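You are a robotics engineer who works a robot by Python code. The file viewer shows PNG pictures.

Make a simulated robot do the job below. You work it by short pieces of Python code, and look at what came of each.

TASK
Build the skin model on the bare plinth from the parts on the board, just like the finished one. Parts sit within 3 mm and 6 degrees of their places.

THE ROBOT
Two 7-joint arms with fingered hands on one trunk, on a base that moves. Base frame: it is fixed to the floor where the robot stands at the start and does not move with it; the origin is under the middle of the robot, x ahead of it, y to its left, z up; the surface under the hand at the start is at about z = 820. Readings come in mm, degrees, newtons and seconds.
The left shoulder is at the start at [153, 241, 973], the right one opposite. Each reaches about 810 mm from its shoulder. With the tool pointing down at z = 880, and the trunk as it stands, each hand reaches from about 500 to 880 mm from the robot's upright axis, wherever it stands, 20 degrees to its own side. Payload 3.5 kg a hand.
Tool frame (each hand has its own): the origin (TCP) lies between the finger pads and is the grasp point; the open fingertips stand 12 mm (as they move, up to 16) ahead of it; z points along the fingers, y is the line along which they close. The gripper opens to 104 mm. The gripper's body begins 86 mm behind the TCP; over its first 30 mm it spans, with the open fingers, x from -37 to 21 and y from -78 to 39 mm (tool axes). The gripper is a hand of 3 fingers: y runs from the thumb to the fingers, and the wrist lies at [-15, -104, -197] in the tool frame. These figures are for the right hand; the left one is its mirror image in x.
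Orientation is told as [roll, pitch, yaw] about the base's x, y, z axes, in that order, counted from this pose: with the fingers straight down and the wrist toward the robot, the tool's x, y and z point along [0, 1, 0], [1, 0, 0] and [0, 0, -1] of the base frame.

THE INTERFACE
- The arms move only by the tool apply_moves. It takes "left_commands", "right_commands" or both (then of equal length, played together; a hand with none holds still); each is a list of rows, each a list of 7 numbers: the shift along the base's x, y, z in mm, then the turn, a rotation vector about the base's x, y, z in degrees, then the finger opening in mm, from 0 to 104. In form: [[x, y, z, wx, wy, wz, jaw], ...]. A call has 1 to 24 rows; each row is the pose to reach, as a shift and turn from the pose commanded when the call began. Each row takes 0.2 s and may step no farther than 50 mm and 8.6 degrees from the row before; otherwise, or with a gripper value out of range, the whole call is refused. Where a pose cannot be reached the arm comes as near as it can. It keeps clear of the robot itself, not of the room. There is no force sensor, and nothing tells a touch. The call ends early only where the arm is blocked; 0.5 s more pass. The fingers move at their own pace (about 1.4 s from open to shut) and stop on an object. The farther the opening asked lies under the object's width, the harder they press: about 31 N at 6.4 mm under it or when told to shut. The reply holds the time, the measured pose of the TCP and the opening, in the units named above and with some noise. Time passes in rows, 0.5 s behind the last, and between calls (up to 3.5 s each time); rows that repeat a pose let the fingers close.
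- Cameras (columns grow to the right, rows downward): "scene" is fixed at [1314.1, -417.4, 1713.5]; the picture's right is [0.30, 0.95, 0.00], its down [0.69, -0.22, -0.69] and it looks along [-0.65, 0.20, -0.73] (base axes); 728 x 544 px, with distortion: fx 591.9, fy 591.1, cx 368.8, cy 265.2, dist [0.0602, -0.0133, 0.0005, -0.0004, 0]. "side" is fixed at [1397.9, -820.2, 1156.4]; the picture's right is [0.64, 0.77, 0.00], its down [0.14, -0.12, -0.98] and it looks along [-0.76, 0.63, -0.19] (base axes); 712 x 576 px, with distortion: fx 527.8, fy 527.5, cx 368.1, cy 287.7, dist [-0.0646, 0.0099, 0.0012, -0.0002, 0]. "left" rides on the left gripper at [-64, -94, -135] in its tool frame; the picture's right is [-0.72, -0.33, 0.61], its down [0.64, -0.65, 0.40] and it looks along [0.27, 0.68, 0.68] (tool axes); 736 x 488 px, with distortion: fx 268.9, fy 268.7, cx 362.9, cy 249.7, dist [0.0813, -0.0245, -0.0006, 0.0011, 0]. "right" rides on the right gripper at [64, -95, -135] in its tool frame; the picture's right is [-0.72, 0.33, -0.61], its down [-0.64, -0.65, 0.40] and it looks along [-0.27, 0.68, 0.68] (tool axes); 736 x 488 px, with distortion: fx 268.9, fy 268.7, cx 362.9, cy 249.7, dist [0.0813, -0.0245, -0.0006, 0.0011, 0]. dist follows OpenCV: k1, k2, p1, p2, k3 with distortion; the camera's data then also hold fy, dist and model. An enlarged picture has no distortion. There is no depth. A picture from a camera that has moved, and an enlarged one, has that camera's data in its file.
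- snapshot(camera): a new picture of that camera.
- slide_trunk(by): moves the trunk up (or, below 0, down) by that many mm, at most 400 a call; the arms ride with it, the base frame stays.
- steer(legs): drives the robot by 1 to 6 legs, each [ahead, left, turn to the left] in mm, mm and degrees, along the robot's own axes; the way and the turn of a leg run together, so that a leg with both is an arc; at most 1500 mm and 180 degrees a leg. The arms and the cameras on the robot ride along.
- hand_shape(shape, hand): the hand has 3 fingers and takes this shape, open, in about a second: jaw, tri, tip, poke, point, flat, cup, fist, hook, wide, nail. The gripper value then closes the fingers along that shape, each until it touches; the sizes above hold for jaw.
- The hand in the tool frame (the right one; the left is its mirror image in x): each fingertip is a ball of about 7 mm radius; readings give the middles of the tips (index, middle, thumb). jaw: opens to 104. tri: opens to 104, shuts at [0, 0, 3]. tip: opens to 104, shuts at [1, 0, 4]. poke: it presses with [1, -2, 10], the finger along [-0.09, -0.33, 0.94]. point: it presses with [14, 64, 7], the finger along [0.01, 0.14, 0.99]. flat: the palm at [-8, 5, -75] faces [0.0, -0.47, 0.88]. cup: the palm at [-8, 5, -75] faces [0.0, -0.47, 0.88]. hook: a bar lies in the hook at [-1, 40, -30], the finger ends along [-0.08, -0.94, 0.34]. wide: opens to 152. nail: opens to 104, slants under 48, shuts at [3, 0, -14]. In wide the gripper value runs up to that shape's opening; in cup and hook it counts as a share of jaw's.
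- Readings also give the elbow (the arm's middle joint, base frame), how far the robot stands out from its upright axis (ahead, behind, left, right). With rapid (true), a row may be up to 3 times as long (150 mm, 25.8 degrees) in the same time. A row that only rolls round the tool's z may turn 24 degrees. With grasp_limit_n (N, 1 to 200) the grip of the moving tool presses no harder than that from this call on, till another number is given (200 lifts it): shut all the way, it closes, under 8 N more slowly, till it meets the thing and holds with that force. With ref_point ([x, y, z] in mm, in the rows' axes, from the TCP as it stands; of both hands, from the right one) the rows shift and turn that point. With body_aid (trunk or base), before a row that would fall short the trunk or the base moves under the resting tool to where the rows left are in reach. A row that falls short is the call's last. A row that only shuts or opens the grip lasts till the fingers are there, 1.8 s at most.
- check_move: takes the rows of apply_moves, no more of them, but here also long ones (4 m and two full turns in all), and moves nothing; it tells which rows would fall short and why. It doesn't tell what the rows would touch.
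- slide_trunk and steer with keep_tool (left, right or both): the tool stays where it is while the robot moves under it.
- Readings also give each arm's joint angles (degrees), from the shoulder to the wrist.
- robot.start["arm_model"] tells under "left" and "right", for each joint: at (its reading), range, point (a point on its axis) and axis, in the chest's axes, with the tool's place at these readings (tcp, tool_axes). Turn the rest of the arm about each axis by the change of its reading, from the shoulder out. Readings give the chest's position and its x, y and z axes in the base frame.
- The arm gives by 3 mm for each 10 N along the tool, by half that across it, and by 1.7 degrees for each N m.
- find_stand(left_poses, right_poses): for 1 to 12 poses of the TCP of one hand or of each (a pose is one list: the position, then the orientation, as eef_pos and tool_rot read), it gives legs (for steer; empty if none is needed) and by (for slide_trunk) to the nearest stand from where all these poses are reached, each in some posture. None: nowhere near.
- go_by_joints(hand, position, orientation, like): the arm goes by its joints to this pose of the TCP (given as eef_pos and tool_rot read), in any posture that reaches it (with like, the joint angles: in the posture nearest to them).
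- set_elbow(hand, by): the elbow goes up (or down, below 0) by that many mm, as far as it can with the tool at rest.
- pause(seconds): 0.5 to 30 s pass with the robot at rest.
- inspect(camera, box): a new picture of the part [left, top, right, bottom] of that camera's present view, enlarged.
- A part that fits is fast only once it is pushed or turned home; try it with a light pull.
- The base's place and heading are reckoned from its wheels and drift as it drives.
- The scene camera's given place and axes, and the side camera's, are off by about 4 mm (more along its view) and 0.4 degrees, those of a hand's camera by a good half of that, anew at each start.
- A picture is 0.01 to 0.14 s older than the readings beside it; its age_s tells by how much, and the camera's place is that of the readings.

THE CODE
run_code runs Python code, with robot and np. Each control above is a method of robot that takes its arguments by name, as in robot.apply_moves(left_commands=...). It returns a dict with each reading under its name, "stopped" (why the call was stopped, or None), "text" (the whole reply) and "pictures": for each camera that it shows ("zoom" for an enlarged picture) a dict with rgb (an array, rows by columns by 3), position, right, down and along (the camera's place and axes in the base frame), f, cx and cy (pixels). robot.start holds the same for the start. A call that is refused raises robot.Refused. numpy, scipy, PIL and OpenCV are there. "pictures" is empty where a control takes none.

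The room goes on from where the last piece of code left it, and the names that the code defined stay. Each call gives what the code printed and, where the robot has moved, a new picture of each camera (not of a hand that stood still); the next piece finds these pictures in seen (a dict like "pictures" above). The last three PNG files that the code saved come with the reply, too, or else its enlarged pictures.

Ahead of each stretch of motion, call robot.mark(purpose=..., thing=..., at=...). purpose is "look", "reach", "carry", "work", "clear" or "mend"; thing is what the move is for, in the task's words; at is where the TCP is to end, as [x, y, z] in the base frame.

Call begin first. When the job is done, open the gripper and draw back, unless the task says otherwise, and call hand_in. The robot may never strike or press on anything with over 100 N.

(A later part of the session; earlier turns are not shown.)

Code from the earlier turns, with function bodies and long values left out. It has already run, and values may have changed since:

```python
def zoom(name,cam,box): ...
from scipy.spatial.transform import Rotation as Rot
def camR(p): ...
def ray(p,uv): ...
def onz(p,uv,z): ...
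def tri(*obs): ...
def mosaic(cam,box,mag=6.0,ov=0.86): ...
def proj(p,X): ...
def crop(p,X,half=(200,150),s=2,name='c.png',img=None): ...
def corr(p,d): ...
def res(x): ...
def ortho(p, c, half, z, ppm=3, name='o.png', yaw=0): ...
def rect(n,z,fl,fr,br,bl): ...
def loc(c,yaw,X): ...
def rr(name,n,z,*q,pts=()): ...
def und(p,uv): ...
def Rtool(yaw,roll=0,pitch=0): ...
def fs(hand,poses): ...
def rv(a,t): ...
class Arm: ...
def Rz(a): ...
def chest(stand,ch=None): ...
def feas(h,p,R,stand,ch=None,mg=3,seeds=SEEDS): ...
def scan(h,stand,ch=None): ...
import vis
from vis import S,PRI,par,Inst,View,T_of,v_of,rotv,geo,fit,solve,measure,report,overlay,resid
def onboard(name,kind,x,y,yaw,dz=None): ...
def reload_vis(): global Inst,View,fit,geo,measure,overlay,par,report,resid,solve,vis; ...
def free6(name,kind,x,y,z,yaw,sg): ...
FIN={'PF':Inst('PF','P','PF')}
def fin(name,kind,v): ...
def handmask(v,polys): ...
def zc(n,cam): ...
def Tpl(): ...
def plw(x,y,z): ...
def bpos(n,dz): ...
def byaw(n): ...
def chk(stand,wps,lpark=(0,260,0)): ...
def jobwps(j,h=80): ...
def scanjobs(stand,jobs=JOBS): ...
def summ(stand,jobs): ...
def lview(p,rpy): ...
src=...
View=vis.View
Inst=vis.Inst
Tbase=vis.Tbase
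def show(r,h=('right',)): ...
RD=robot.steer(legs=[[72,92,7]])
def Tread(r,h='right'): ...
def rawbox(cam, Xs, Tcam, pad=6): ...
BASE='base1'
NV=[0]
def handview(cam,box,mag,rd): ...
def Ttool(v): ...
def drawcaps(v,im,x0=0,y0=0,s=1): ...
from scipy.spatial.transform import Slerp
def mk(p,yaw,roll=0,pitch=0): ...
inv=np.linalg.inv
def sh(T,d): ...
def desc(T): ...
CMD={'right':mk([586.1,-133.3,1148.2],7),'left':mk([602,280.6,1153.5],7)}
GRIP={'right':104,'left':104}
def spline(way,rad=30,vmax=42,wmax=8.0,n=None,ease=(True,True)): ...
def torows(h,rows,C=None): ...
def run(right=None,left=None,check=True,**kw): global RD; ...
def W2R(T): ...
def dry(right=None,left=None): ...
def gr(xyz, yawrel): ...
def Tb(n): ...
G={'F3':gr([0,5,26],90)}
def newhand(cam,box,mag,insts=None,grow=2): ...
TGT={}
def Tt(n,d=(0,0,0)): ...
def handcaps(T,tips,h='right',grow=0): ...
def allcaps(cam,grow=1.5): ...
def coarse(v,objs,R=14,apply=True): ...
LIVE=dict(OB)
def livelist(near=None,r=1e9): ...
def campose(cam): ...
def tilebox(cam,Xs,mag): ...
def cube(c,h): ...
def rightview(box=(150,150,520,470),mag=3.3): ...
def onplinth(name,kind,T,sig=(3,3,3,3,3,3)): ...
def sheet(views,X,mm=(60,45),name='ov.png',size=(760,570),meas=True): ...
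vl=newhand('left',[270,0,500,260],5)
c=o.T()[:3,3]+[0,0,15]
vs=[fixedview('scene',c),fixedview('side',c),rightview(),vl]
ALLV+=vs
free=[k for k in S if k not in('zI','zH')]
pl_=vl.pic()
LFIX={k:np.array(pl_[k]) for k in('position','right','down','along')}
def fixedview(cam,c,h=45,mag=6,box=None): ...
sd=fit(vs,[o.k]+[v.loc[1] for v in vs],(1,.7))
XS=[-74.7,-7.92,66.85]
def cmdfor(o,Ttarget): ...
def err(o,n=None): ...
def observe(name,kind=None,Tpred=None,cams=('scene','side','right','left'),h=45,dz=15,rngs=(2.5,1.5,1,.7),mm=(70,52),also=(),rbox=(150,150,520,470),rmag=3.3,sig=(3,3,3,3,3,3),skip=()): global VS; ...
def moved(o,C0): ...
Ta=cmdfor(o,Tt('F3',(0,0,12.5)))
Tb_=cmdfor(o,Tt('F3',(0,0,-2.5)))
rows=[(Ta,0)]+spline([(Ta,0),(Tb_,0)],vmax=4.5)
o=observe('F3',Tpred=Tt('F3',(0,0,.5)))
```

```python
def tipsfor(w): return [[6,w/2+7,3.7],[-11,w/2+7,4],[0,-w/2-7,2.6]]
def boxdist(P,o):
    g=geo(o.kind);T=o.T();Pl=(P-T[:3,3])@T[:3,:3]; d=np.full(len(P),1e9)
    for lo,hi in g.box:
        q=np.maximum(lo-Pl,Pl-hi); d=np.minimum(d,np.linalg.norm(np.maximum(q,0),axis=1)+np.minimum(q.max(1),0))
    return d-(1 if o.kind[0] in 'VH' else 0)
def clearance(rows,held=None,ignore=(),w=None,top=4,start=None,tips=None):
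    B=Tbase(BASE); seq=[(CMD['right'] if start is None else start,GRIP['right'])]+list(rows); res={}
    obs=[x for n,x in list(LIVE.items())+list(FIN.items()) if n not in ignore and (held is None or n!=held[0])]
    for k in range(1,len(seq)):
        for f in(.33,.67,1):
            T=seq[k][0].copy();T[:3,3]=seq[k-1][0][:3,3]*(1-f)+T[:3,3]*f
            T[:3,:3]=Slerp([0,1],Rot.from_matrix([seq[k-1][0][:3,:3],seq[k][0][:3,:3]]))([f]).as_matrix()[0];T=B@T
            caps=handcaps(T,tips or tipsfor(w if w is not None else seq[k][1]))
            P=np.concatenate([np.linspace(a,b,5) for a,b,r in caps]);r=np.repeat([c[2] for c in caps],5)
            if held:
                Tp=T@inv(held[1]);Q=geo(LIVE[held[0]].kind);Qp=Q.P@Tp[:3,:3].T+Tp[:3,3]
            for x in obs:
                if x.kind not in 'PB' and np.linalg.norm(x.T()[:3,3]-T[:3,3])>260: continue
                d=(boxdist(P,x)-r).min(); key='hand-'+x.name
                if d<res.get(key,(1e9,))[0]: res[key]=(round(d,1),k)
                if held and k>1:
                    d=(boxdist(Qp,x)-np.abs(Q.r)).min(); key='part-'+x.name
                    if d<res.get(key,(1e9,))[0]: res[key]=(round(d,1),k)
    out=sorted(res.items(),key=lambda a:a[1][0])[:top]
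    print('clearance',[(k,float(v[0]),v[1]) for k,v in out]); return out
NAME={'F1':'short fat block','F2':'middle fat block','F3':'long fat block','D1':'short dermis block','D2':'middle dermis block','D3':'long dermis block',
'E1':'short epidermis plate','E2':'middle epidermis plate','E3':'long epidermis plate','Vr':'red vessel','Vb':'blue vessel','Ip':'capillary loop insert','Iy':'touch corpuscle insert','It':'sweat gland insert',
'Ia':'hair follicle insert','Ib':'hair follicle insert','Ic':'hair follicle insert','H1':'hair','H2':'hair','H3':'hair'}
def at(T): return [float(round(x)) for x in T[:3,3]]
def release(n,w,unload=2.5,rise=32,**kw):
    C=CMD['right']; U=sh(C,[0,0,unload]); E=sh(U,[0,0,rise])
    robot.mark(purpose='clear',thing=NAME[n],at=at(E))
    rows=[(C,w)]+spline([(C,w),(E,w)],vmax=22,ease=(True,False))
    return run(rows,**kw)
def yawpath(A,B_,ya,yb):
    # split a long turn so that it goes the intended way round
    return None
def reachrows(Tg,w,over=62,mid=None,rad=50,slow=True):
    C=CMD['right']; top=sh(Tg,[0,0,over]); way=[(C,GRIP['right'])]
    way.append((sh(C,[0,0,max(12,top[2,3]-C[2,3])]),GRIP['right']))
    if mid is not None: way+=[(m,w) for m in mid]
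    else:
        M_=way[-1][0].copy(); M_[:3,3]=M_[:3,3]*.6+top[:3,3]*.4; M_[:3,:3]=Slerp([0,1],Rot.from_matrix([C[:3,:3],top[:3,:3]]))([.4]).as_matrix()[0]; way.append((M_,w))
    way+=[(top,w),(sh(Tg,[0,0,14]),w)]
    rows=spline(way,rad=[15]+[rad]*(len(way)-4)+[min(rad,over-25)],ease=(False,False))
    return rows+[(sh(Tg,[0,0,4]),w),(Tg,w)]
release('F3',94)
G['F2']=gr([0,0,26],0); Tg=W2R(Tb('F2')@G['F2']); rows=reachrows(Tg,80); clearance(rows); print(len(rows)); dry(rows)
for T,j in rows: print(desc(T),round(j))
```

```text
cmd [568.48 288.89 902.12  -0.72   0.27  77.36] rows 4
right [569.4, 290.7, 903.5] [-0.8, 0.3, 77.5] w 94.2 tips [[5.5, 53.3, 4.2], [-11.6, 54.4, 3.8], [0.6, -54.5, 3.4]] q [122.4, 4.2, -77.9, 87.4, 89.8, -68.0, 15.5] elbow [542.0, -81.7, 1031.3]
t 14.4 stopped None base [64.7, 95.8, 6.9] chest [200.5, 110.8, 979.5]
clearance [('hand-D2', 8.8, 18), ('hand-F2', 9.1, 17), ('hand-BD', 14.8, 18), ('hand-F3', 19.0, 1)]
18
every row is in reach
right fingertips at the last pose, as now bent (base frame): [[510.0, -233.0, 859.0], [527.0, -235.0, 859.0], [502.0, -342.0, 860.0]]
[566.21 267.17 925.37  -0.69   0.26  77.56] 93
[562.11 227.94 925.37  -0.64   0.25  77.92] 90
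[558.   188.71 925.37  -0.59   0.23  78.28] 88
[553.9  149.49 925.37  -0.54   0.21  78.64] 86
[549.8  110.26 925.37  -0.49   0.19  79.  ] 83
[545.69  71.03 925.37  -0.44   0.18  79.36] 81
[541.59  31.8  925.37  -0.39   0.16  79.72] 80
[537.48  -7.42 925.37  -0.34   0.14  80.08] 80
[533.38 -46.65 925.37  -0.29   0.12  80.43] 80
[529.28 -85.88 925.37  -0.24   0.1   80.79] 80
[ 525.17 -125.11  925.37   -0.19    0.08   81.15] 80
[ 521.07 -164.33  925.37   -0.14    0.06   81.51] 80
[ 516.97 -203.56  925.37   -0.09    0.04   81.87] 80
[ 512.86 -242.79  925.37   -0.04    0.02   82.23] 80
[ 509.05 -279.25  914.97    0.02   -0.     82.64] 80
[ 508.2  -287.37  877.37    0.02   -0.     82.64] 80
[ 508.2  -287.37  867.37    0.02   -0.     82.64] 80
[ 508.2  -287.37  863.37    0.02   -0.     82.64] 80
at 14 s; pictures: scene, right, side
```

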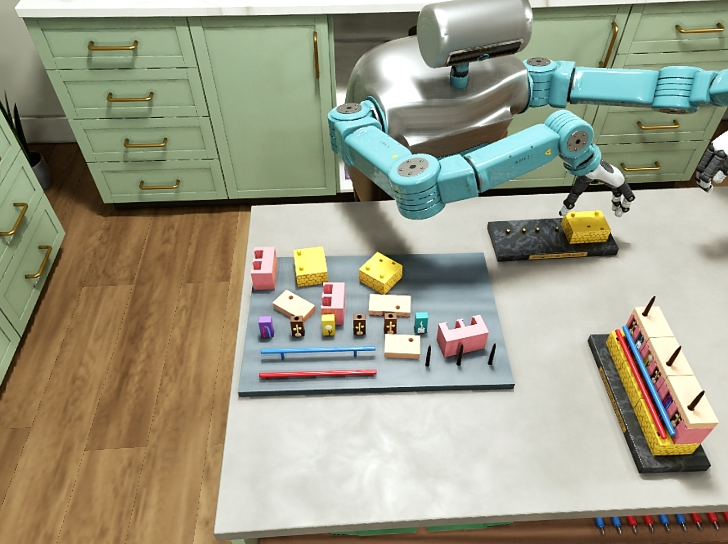

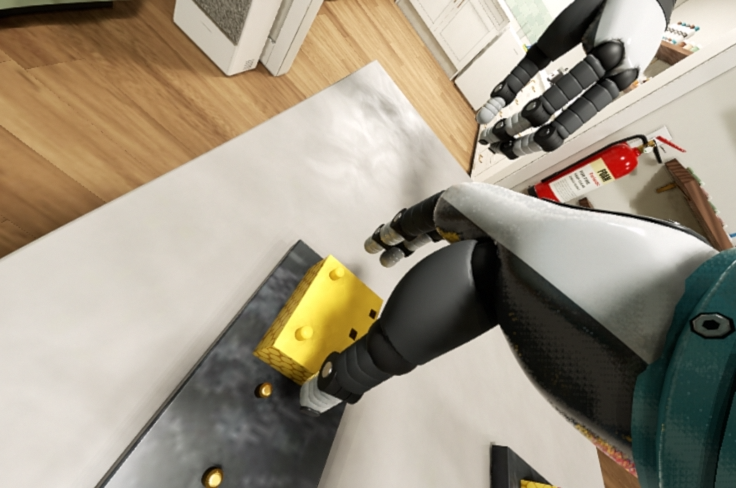

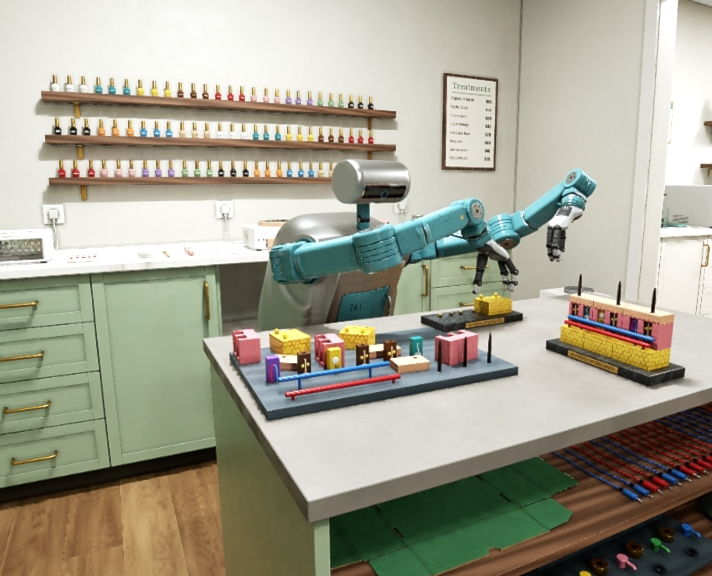

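```python
def spline(way,rad=30,vmax=42,wmax=8.0,n=None,ease=(True,True)):
    P=np.array([w[0][:3,3] for w in way]); J=np.array([w[1] for w in way],float)
    Rs=Rot.from_matrix([w[0][:3,:3] for w in way]); K=len(way)-1
    ang=np.array([np.degrees((Rs[i+1]*Rs[i].inv()).magnitude()) for i in range(K)]); L=np.linalg.norm(np.diff(P,axis=0),axis=1)
    c=np.maximum(np.maximum(L/vmax,ang/wmax),1e-3); U=np.r_[0,np.cumsum(c)]
    rads=np.broadcast_to(rad,(max(K-1,1),))
    u=np.linspace(0,U[-1],1200); X=np.array([np.interp(u,U,P[:,k]) for k in range(3)]).T
    for i in range(1,K):
        a=min(rads[i-1]/max(L[i-1],1e-6),.5 if i>1 else .9)*c[i-1]; b=min(rads[i-1]/max(L[i],1e-6),.5 if i<K-1 else .9)*c[i]
        m=(u>U[i]-a)&(u<U[i]+b)
        if m.any():
            t=((u[m]-U[i]+a)/(a+b))[:,None]; A=P[i]+(P[i-1]-P[i])*a/c[i-1]; B=P[i]+(P[i+1]-P[i])*b/c[i]
            X[m]=(1-t)**2*A+2*t*(1-t)*P[i]+t**2*B
    R=Slerp(U,Rs)(u); Jw=np.interp(u,U,J)
    dc=np.maximum(np.linalg.norm(np.diff(X,axis=0),axis=1)/vmax,np.degrees((R[1:]*R[:-1].inv()).magnitude())/wmax)+1e-6; C=np.r_[0,np.cumsum(dc)]
    e0=(.35,.75) if ease[0] is True else (ease[0] or ()); e1=(.3,.64) if ease[1] is True else (ease[1] or ())
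    def prof(n):
        w=np.ones(n)
        for k,f in enumerate(e0[:n]): w[k]=min(w[k],f)
        for k,f in enumerate(e1[:n]): w[-1-k]=min(w[-1-k],f)
        return w
    if n is None:
        n=1
        while prof(n).sum()<C[-1]: n+=1
    s=np.cumsum(prof(n)); s*=C[-1]/s[-1]; uu=np.interp(s,C,u); uu[-1]=U[-1]; out=[]
    RR=Slerp(U,Rs)(uu.clip(0,U[-1]))
    for k in range(n):
        T=np.eye(4);T[:3,:3]=RR[k].as_matrix();T[:3,3]=[np.interp(uu[k],u,X[:,j]) for j in range(3)]; out.append((T,float(np.interp(uu[k],u,Jw))))
    return out
def blend(A,B_,f,turn=None):
    # pose between A and B_; turn gives the yaw change in degrees when it must go a set way round
    T=np.eye(4);T[:3,3]=A[:3,3]*(1-f)+B_[:3,3]*f
    if turn is None: T[:3,:3]=Slerp([0,1],Rot.from_matrix([A[:3,:3],B_[:3,:3]]))([f]).as_matrix()[0]
    else: T[:3,:3]=Rz(turn*f)@Slerp([0,1],Rot.from_matrix([A[:3,:3],Rz(-turn)@B_[:3,:3]]))([f]).as_matrix()[0]
    return T
def reachrows(Tg,w,over=62,turn=None,rad=30,lift=10,bulge=(0,0,0),vmax=47):
    C=CMD['right']; top=sh(Tg,[0,0,over]); A=sh(C,[0,0,max(lift,min(30,top[2,3]-C[2,3]))])
    way=[(C,GRIP['right']),(A,GRIP['right']),(sh(blend(A,top,.4,turn),bulge),w),(top,w),(Tg,w)]
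    return spline(way,rad=[25,120,rad],vmax=vmax,wmax=8.4,ease=((.4,.8),(.08,.2,.32,.45,.7)))
def carryrows(Th,lift=55,over=35,turn=None,straight=20,bulge=(0,0,0),rad=22,vmax=45):
    C=CMD['right']; A=sh(C,[0,0,lift]); top=sh(Th,[0,0,over]); j=GRIP['right']
    way=[(C,j),(A,j),(sh(blend(A,top,.5,turn),bulge),j),(top,j),(Th,j)]
    return spline(way,rad=[lift-straight,150,rad],vmax=vmax,wmax=8.3,ease=((.18,.4,.7),(.12,.3,.6)))
def runlong(rows,**kw):
    if len(rows)<=24: return run(rows,**kw)
    k=len(rows)-12 if len(rows)<=30 else len(rows)//2
    run(rows[:k],**kw); return run(rows[k:],**kw)
rows=reachrows(Tg,80)+[(Tg,0)]; clearance(rows[:-1]); print(len(rows))
robot.mark(purpose='reach',thing=NAME['F2'],at=at(Tg))
runlong(rows)
def look_board(n,cams=('right','scene'),mm=(70,52),dz=15,Tpred=None,rngs=(2.5,1.5,1,.7),rbox=(150,150,520,470),skip=()):
    global VS
    old=LIVE[n]; NV[0]+=1;k='h:%d'%NV[0]; T0=old.T() if Tpred is None else Tpred; par(k,v_of(T0),[3,3,2,2,2,3]); o=Inst(n,old.kind,k); o.k=k; o.skip=skip; LIVE[n]=o
    c=T0[:3,3]+[0,0,dz]; VS=[]
    for cam in cams:
        if cam=='right':
            v=rightview(rbox); v.insts=livelist(c,260); coarse(v,[x for x in v.insts if x is not o],R=10)
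        else: v=fixedview(cam,c)
        VS.append(v)
    sd=fit(VS,[k]+[v.loc[1] for v in VS],rngs); report(VS)
    print(n,'moved',v_of(inv(old.T())@o.T()))
    Tw=Ttool(VS[0]); print('tool-cmd',desc(W2R(Tw))-desc(CMD['right']),'tool in part',desc(inv(o.T())@Tw))
    sheet(VS,c,mm); return inv(o.T())@Tw
G['F2']=look_board('F2',('right','scene','side')); ALLV+=VS
```

```text
clearance [('hand-D2', 8.8, 18), ('hand-F2', 9.1, 17), ('hand-BD', 14.8, 18), ('hand-F3', 22.1, 1)]
19
cmd [ 508.2  -287.37  863.37    0.02   -0.     82.64] rows 19
right [508.5, -287.0, 864.6] [0.0, 0.1, 82.7] w 54.8 tips [[6.1, 32.8, 4.3], [-10.9, 34.2, 4.7], [0.1, -36.5, 3.4]] q [101.3, 104.1, -63.8, 109.0, 131.9, -89.1, -65.3] elbow [242.1, -427.5, 991.3]
t 19.7 stopped None base [64.7, 95.8, 6.9] chest [202.7, 111.4, 976.3]
r18 F1:6/0.57 F2:38/0.07 D1:31/0.13 D2:21/0.06 E2:33/0.06 Ia:5/0.04 Iy:5/0.05 BD:23/0.34
sc19 F1:16/0.07 F2:46/0.14 D1:51/0.05 D2:67/0.11 E2:34/0.04 E3:5/0.09 BD:6/0.14
si20 F1:10/0.03 F2:35/0.08 D1:81/0.09 D2:86/0.10 E2:17/0.13 Ip:22/0.03 Ia:23/0.07 Iy:15/0.04 Vb:36/0.06 BD:12/0.04
F2 moved [-0.17  1.61  0.09 -0.09 -0.09 -0.25]
tool-cmd [-1.34  1.4  -0.25 -0.09 -0.02 -0.07] tool in part [  1.74  -2.87  25.65  -0.18   0.08 -89.83]
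at 20 s; pictures: scene, right, side, ov.png
```

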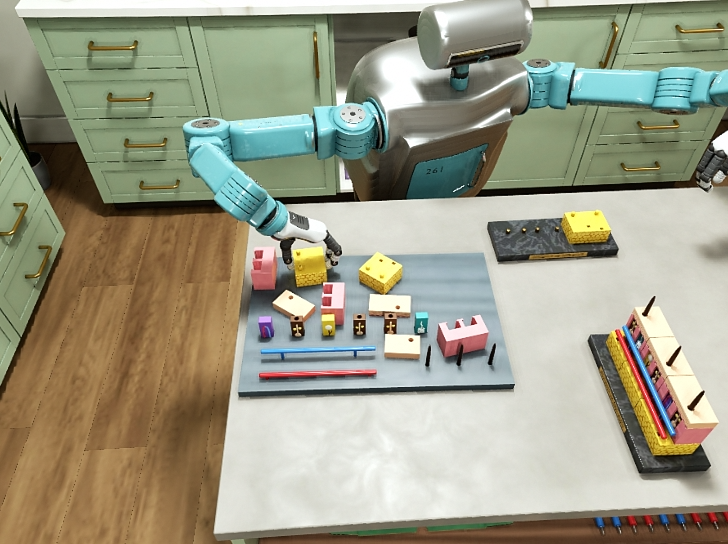

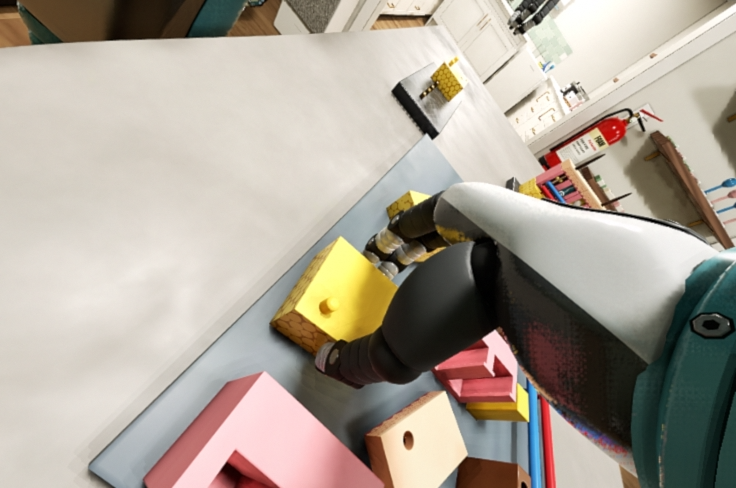

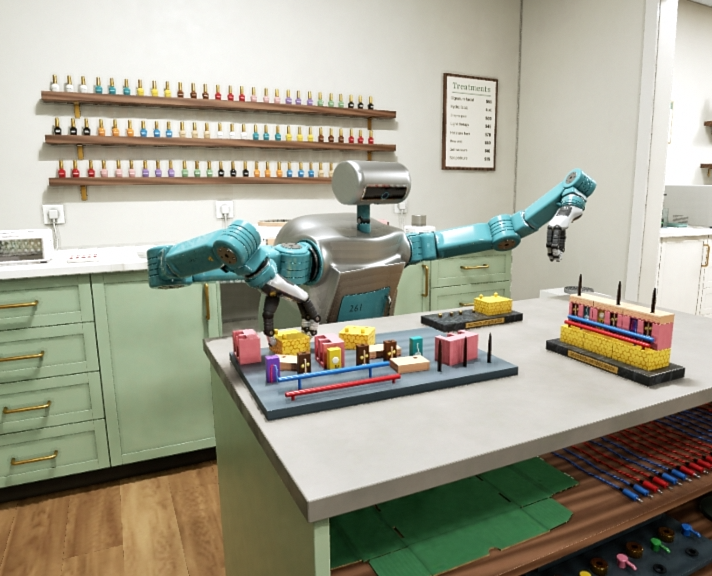

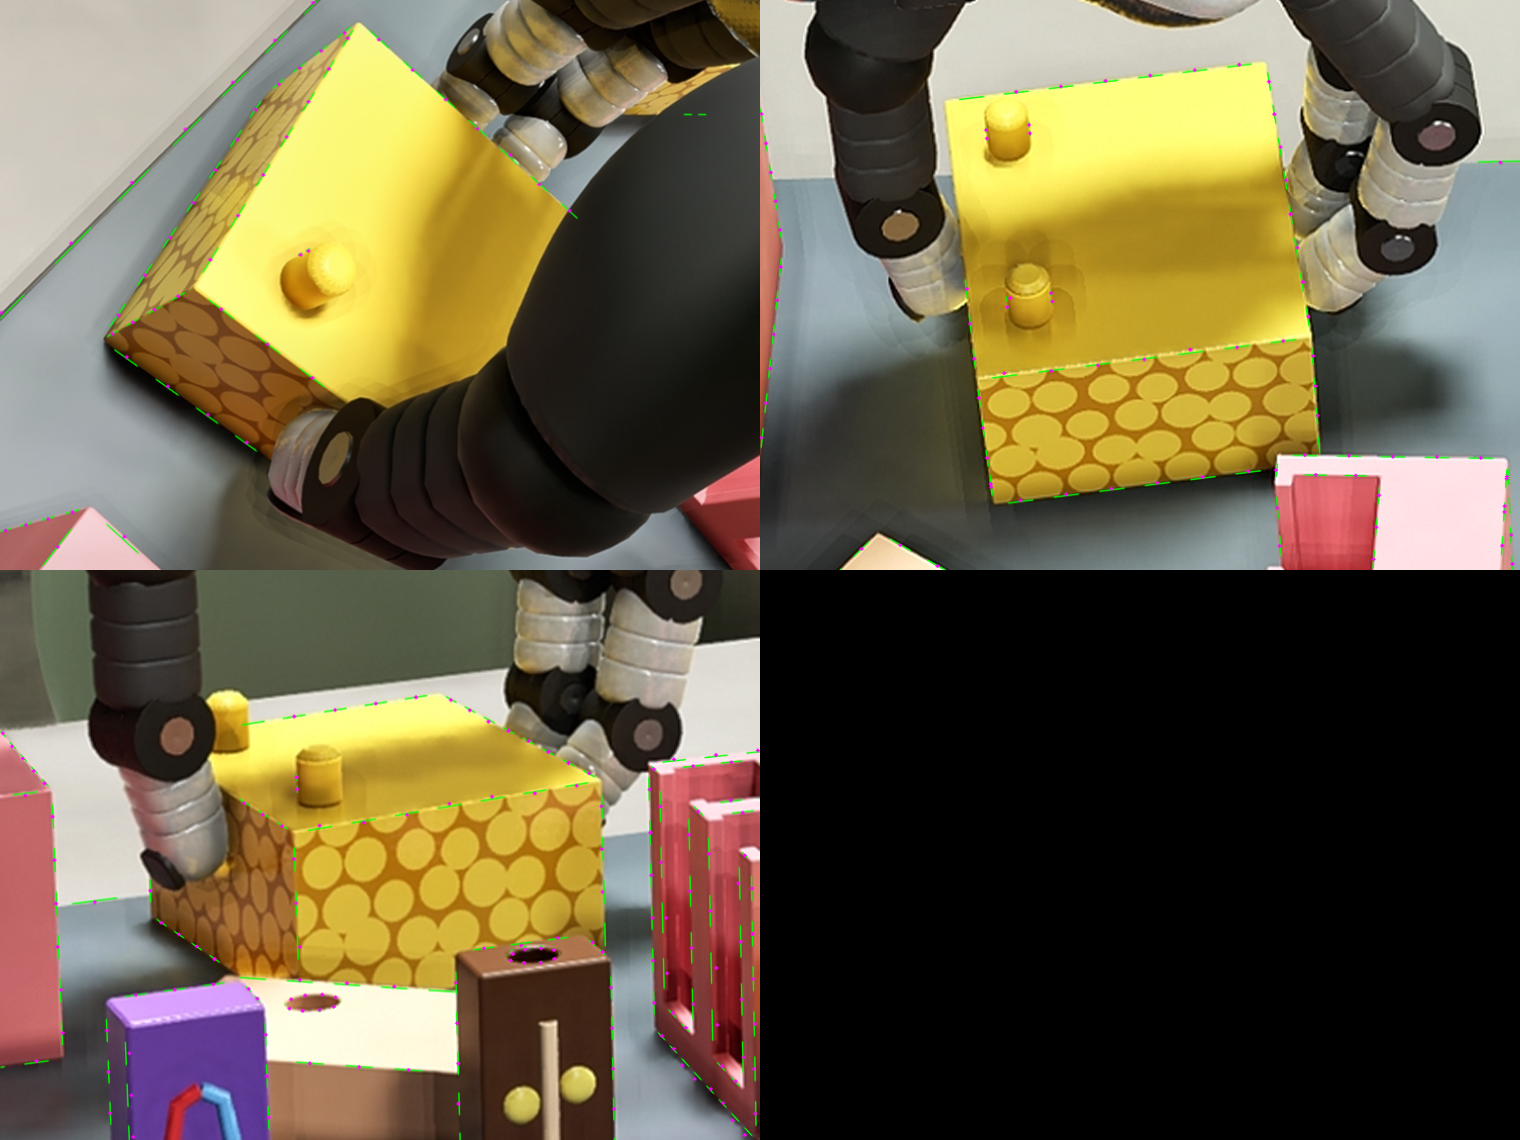

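```python
def carry(n,d,tn=None,off=(0,0,0),**kw):
    Th=sh(W2R(Tt(tn or n,d)@G[n]),-np.array(off,float)); rows=carryrows(Th,**kw); cl=clearance(rows,held=(n,G[n]),w=RD['right_grip_width'],tips=RD['right_fingertips'],top=5)
    robot.mark(purpose='carry',thing=NAME[n],at=at(W2R(Tt(tn or n)@G[n])))
    return Th,rows
Th,rows=carry('F2',(-3.5,0,17),off=(0.5,1,-1),lift=60,over=42); print(len(rows))
runlong(rows)
o=observe('F2',Tpred=Tt('F2',(-3.5,0,17)),also=['F3'])
```

```text
clearance [('part-F3', 5.1, 17), ('part-BD', 13.4, 2), ('hand-D2', 15.7, 1), ('hand-BD', 16.6, 1), ('part-F1', 17.7, 6)]
18
cmd [559.8  212.21 886.41  -0.2    0.07 -12.67] rows 18
right [559.3, 213.5, 885.0] [-0.2, -0.1, -12.7] w 51.5 tips [[4.8, 32.8, 4.5], [-12.0, 32.3, 4.0], [0.1, -36.5, 3.4]] q [140.8, -2.7, -92.8, 99.6, 85.4, -100.3, 118.6] elbow [507.5, -48.5, 1108.0]
t 23.8 stopped None base [64.7, 95.8, 6.9] chest [204.1, 111.9, 974.9]
sc22 F2:38/0.05 F3:43/0.08 PL:32/0.23
si23 F2:41/0.13 F3:46/0.18 PL:50/0.11 BD:11/0.31
r24 F2:28/0.11 F3:51/0.05 PL:22/0.03 BD:7/0.04
l25 F2:40/0.07 F3:51/0.06 PL:44/0.05 BD:10/0.14
F2 err [-3.39  0.17 15.85  0.25 -0.89 -0.05] sd [0.06 0.05 0.05 0.07 0.05 0.04]
   F3 err [-0.33  0.06  0.44 -0.2   0.08  0.24]
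tool-cmd [ 0.53  1.66 -1.61 -0.03 -0.1  -0.09] tool in part [  2.69  -2.8   26.17  -1.1   -0.27 -89.86]
at 24 s; pictures: scene, right, side, ov.png
```

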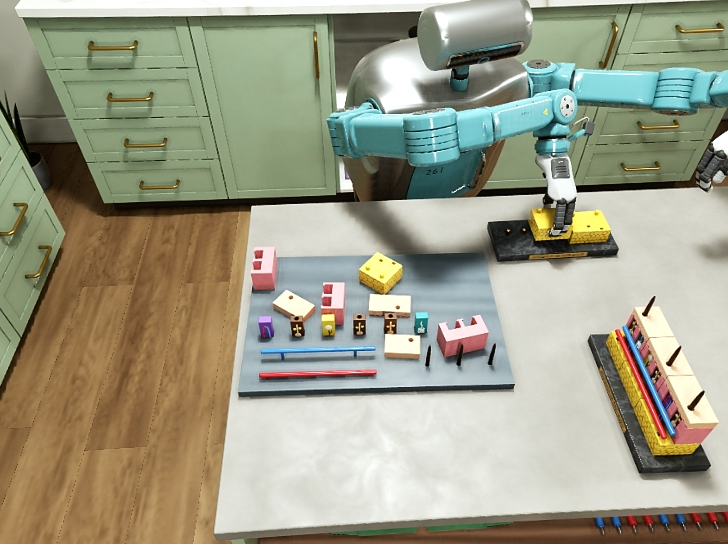

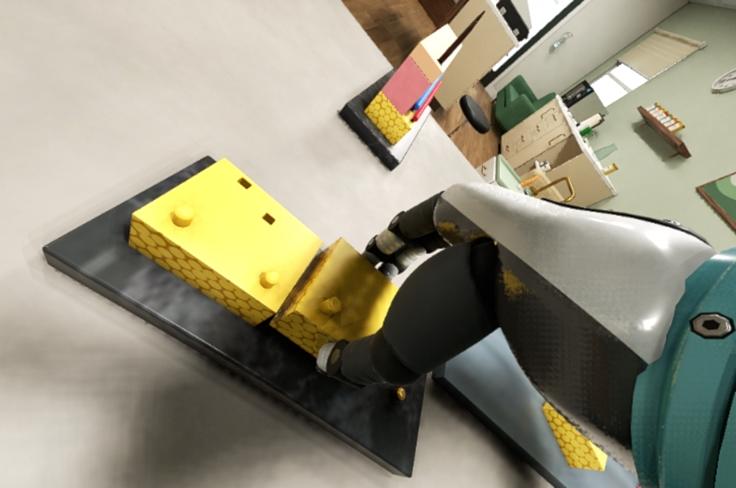

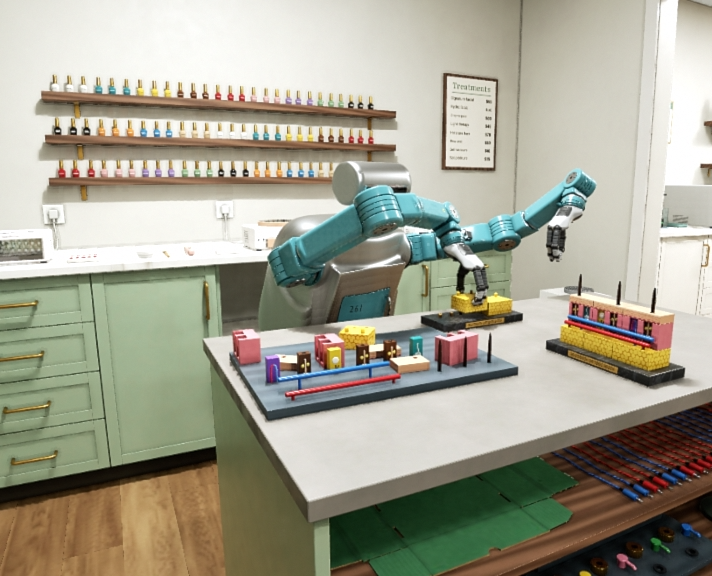

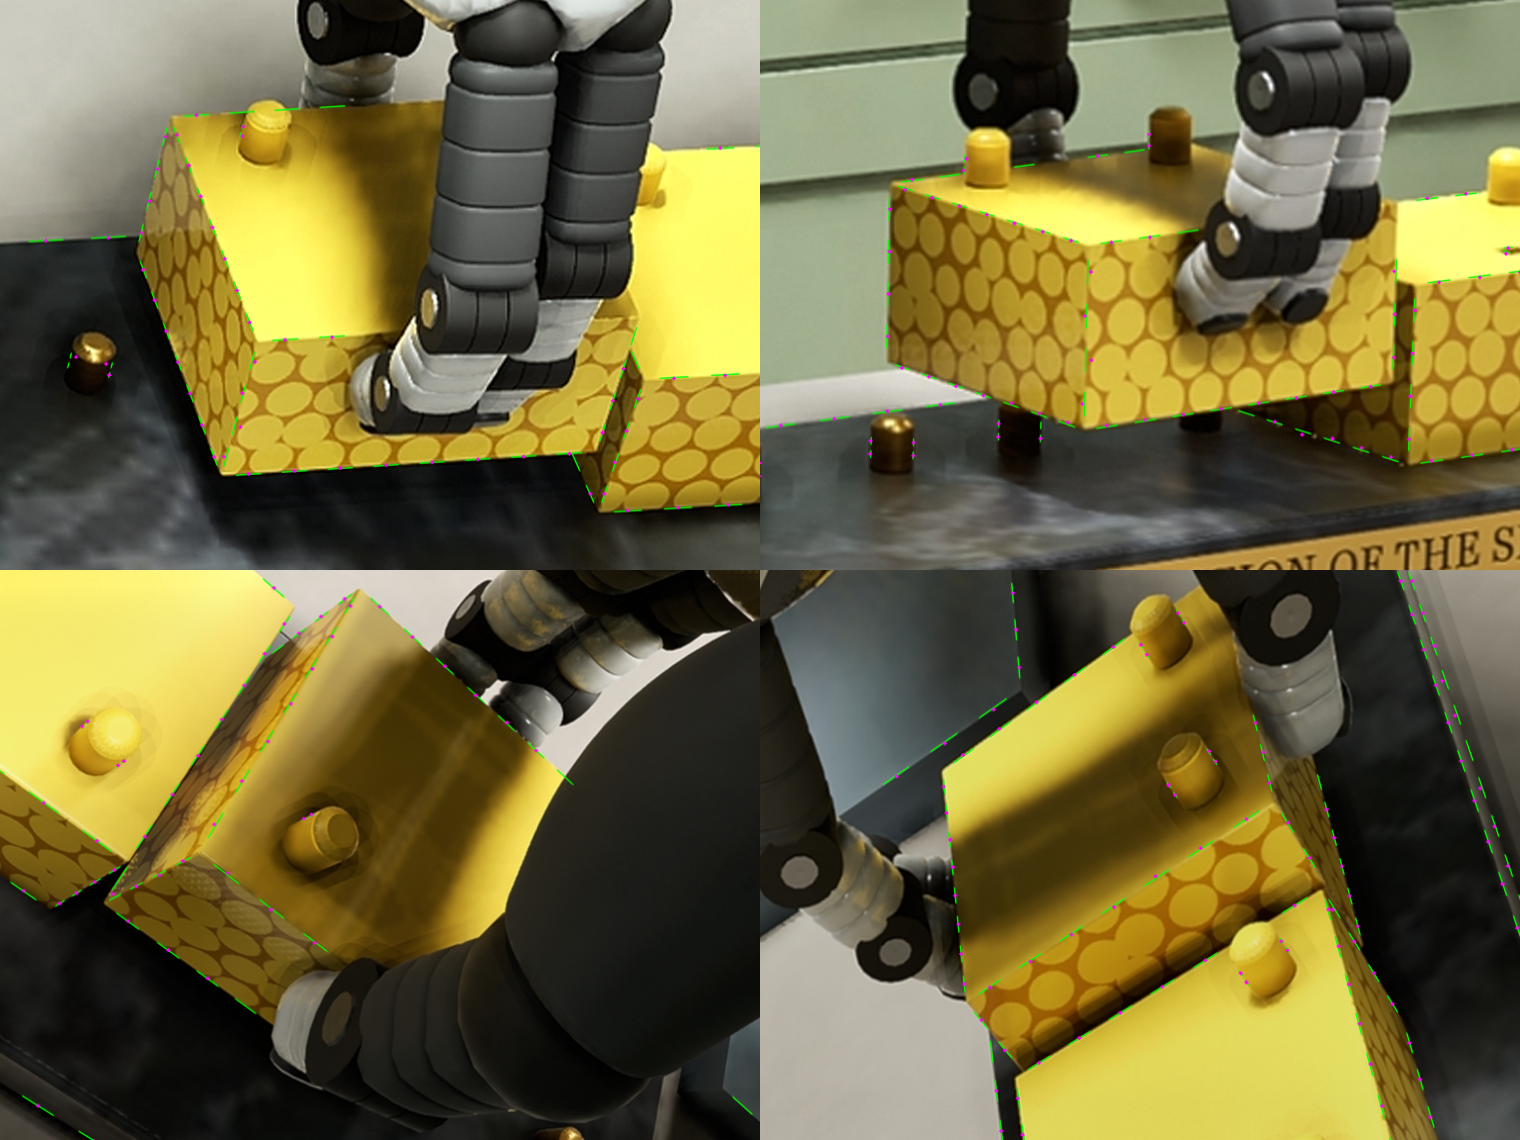

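```python
ALLV+=VS
def insert(o,z0,z1,d=(0,0),tn=None,v=4.5,pre=2,via=()):
    n=tn or o.name; j=GRIP['right']; Ta=cmdfor(o,Tt(n,(d[0],d[1],z0))); Tz=cmdfor(o,Tt(n,(d[0],d[1],z1)))
    rows=[(blend(CMD['right'],Ta,f),j) for f in ([.65,1] if pre==2 else [1])]
    return rows+spline([(Ta,j),(Tz,j)],vmax=v)
run(insert(o,12.5,-1.8,(-0.2,0)))
o=observe('F2',Tpred=Tt('F2',(-.2,0,.5)),also=['F3'],rngs=(1.5,1,.7))
```

```text
cmd [560.65 215.72 868.77  -1.09  -0.18 -12.61] rows 8
right [560.8, 217.8, 869.7] [-1.0, 0.0, -12.8] w 51.8 tips [[4.7, 31.5, 3.9], [-12.0, 32.3, 4.0], [-0.3, -37.2, 3.7]] q [139.2, -3.8, -94.2, 98.9, 84.2, -99.8, 118.9] elbow [511.1, -44.6, 1098.9]
t 25.6 stopped None base [64.7, 95.8, 6.9] chest [204.1, 111.9, 974.9]
sc27 F2:38/0.20 F3:41/0.14 PL:30/0.21
si28 F2:41/0.26 F3:38/0.13 PL:44/0.12 BD:13/0.24
r29 F2:25/0.22 F3:49/0.04 PL:23/0.06 BD:6/0.06
l30 F2:34/0.11 F3:59/0.06 PL:56/0.06 BD:7/0.19
F2 err [-0.3  -0.63  0.34 -0.08  0.36 -0.34] sd [0.07 0.05 0.05 0.08 0.06 0.05]
   F3 err [-0.38  0.05  0.45 -0.23  0.03  0.21]
tool-cmd [ 1.36  1.2   0.74  0.13  0.27 -0.13] tool in part [  2.4   -3.1   26.42  -0.59   0.18 -89.56]
at 26 s; pictures: scene, right, side, ov.png
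```

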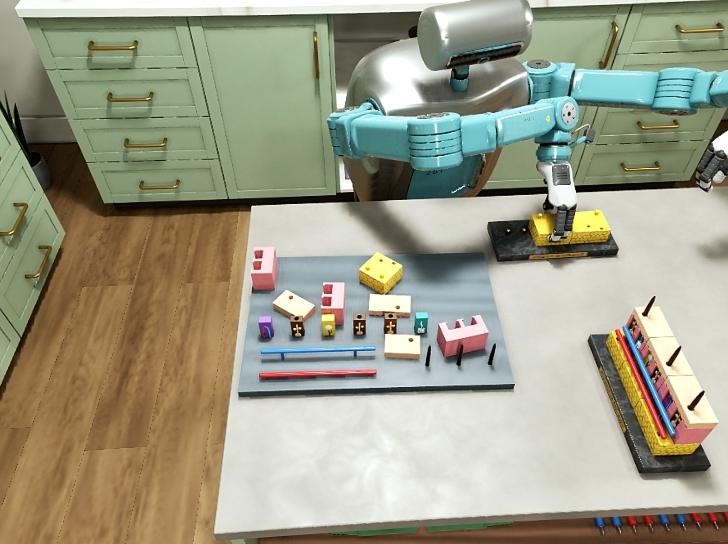

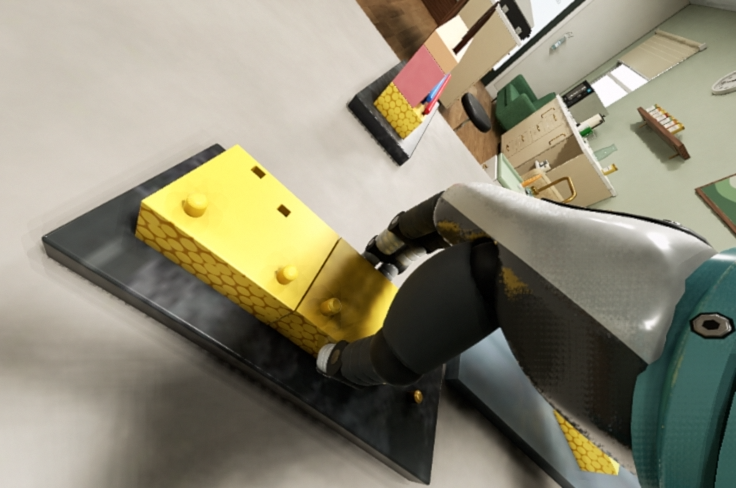

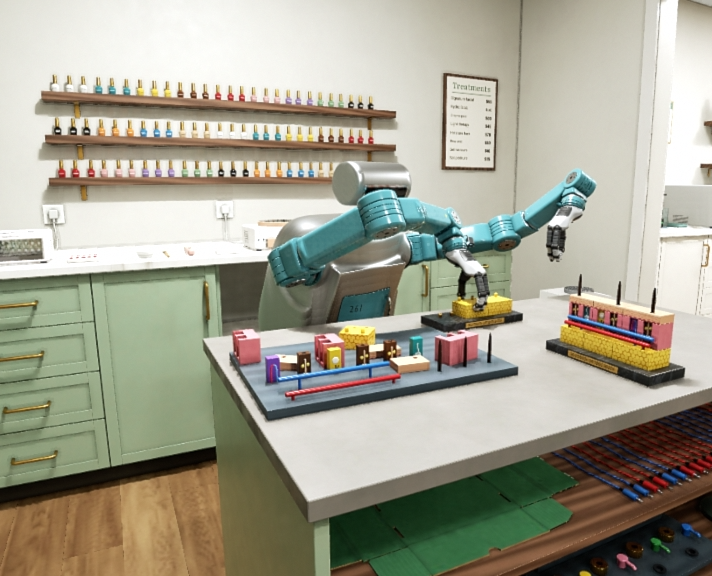

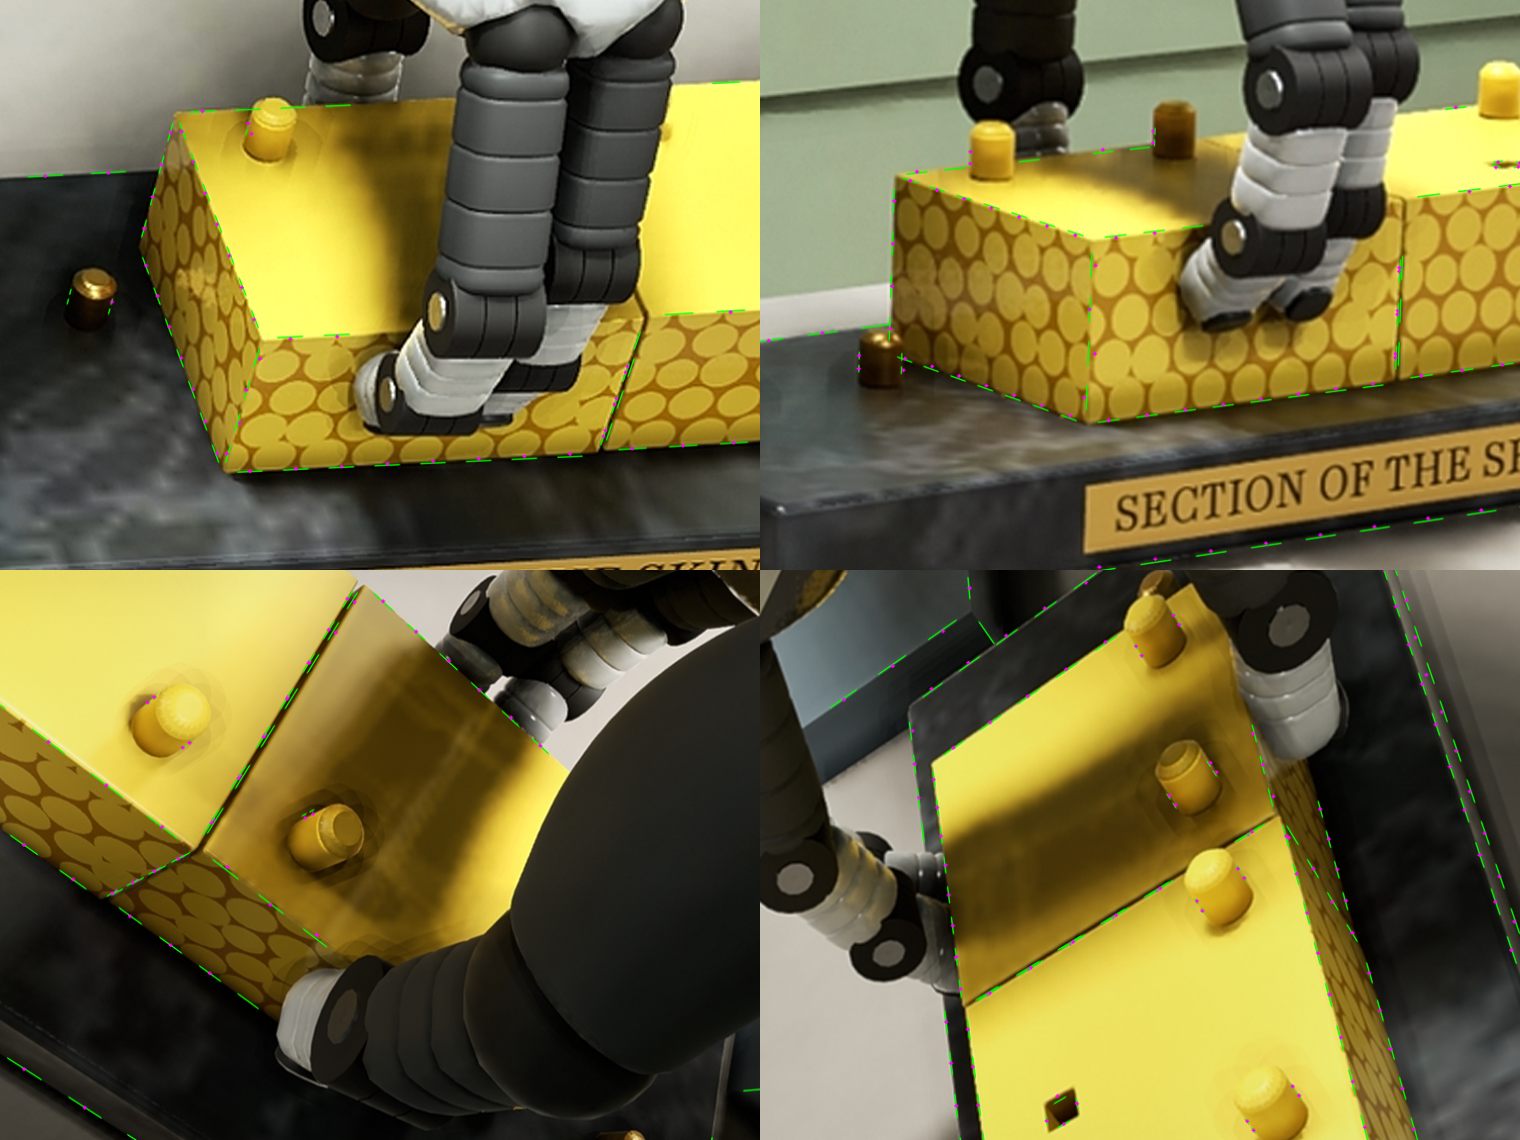

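```python
src=src.replace("    idx=np.where(ok)[0];out=[]\n","""    if o.kind[0] in 'FDE':
        for x in al:
            if x is not o and x.kind[0]==o.kind[0]:
                T=x.T();Pl=(P-T[:3,3])@T[:3,:3];gb=geo(x.kind).box;lo=gb[:,0].min(0);hi=gb[:,1].max(0) if x.kind[0]!='F' else gb[0,1]
                q=np.maximum(lo-Pl,Pl-hi); ok&=~((np.linalg.norm(np.maximum(q,0),axis=1)<1.6)&(np.abs(g.T[:,0])<.5))
    idx=np.where(ok)[0];out=[]
""")
_V,_I=vis.View,vis.Inst; reload_vis(); vis.View,vis.Inst=_V,_I
S[o.k][:]=[XS[1]-.5,0,.45,0,0,0]
fit(VS,[o.k,LIVE['F3'].k]+[v.loc[1] for v in VS],(1.5,1,.7)); report(VS); print(err(o),err(LIVE['F3']))
release('F2',76)
G['F1']=gr([0,1.5,26],0); Tg=W2R(Tb('F1')@G['F1']); rows=reachrows(Tg,78,turn=138)+[(Tg,0)]; clearance(rows[:-1]); print(len(rows)); dry(rows)
```

```text
sc27 F2:36/0.07 F3:36/0.09 PL:31/0.20
si28 F2:37/0.15 F3:35/0.18 PL:43/0.15 BD:13/0.22
r29 F2:14/0.06 F3:38/0.05 PL:22/0.03 BD:6/0.04
l30 F2:28/0.05 F3:49/0.07 PL:56/0.06 BD:7/0.17
[-0.19 -0.4   0.63  0.37 -0.23 -0.01] [-0.29  0.02  0.4  -0.27  0.09  0.22]
cmd [560.65 215.72 903.27  -1.09  -0.18 -12.61] rows 4
right [564.1, 216.6, 903.0] [-1.1, 0.1, -12.6] w 76.4 tips [[6.9, 46.0, 3.5], [-10.8, 44.6, 2.9], [0.4, -47.4, 2.8]] q [143.8, -3.3, -91.9, 96.2, 88.0, -101.0, 115.2] elbow [502.2, -48.1, 1116.7]
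t 27.7 stopped None base [64.7, 95.8, 6.9] chest [206.0, 110.1, 971.0]
clearance [('hand-F1', 7.4, 21), ('hand-E3', 10.5, 22), ('hand-BD', 14.8, 22), ('hand-F2', 22.9, 1)]
23
every row is in reach
right fingertips at the last pose, as now bent (base frame): [[538.0, -128.0, 859.0], [552.0, -118.0, 859.0], [596.0, -200.0, 860.0]]
at 28 s; pictures: scene, right, side
```

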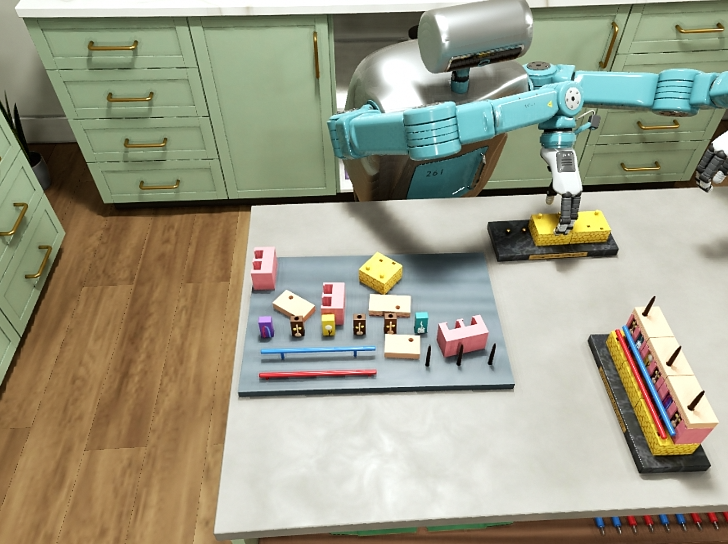

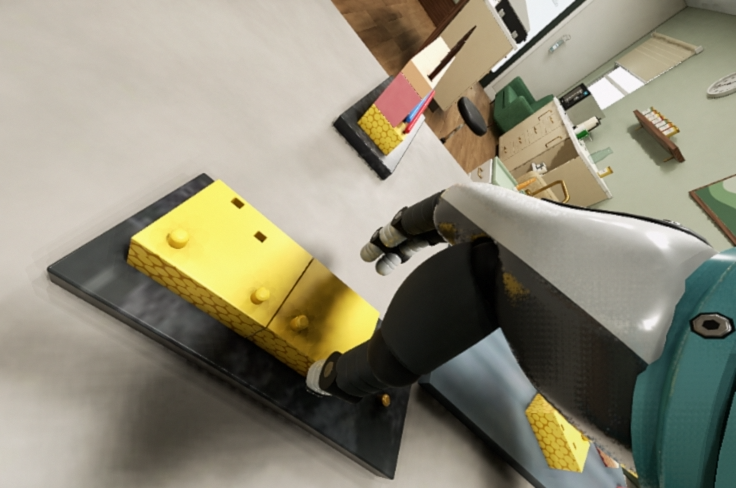

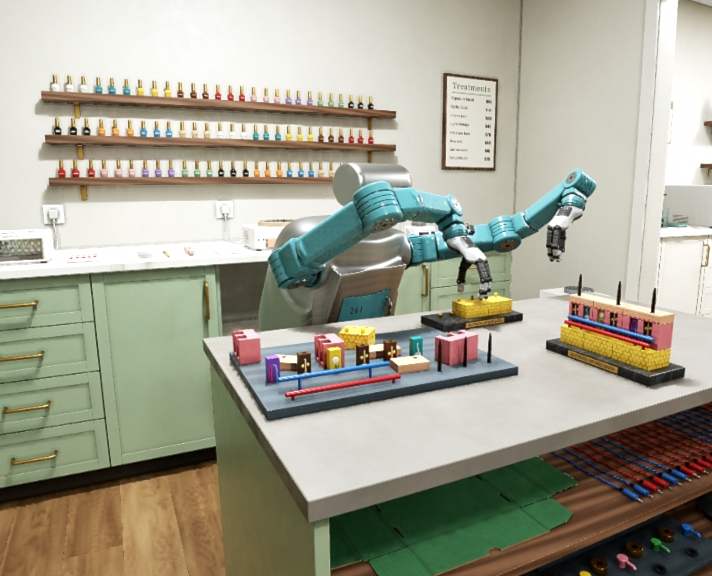

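```python
robot.mark(purpose='reach',thing=NAME['F1'],at=at(Tg))
runlong(rows); show(RD,['left']); print(RD['trunk travel left (down, up)'],RD['chest axes'])
G['F1']=look_board('F1',('right','scene','side')); ALLV+=VS
```

```text
cmd [ 568.19 -161.37  863.37    0.01   -0.02  125.1 ] rows 23
right [569.9, -158.9, 863.0] [0.0, -0.2, 125.1] w 52.3 tips [[5.8, 32.6, 3.5], [-11.2, 33.6, 4.0], [0.2, -35.6, 3.4]] q [110.1, 68.8, -68.1, 100.0, 131.0, -103.4, -75.5] elbow [418.5, -378.8, 967.1]
t 34.1 stopped None base [64.7, 95.8, 6.9] chest [206.3, 111.3, 970.3]
left [631.5, 490.4, 976.4] [0.0, -0.1, -80.0] w 19.3 tips [[-6.4, 17.4, 3.8], [11.1, 17.0, 4.1], [-0.3, -18.1, 3.6]] q [122.5, 43.9, -57.5, 55.2, 111.4, -112.4, -59.5] elbow [396.1, 571.1, 1017.3]
t 34.1 stopped None base [64.7, 95.8, 6.9] chest [206.3, 111.3, 970.3]
[-65.0, 689.0] [[0.9157, 0.1123, -0.386], [-0.1217, 0.9926, 0.0], [0.3831, 0.047, 0.9225]]
r32 F1:44/0.06 D1:13/0.06 D3:3/0.18 E3:30/0.05 BD:11/0.05
sc33 F1:48/0.10 D1:51/0.11 E3:44/0.04 Iy:5/0.02 Ib:13/0.14 Ic:17/0.12 It:9/0.06 BD:5/0.11
si34 F1:41/0.12 D1:81/0.09 E1:32/0.15 E3:10/0.07 Ia:17/0.07 Iy:15/0.06 Ib:23/0.06 Ic:22/0.07 It:7/0.04 Vb:51/0.06 BD:7/0.42
F1 moved [-0.33  1.43  0.07 -0.2   0.07  0.34]
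tool-cmd [-1.58  1.19  0.51  0.06 -0.25  0.03] tool in part [  0.89  -1.91  26.43   0.13  -0.05 -90.31]
at 34 s; pictures: scene, right, side, ov.png
```

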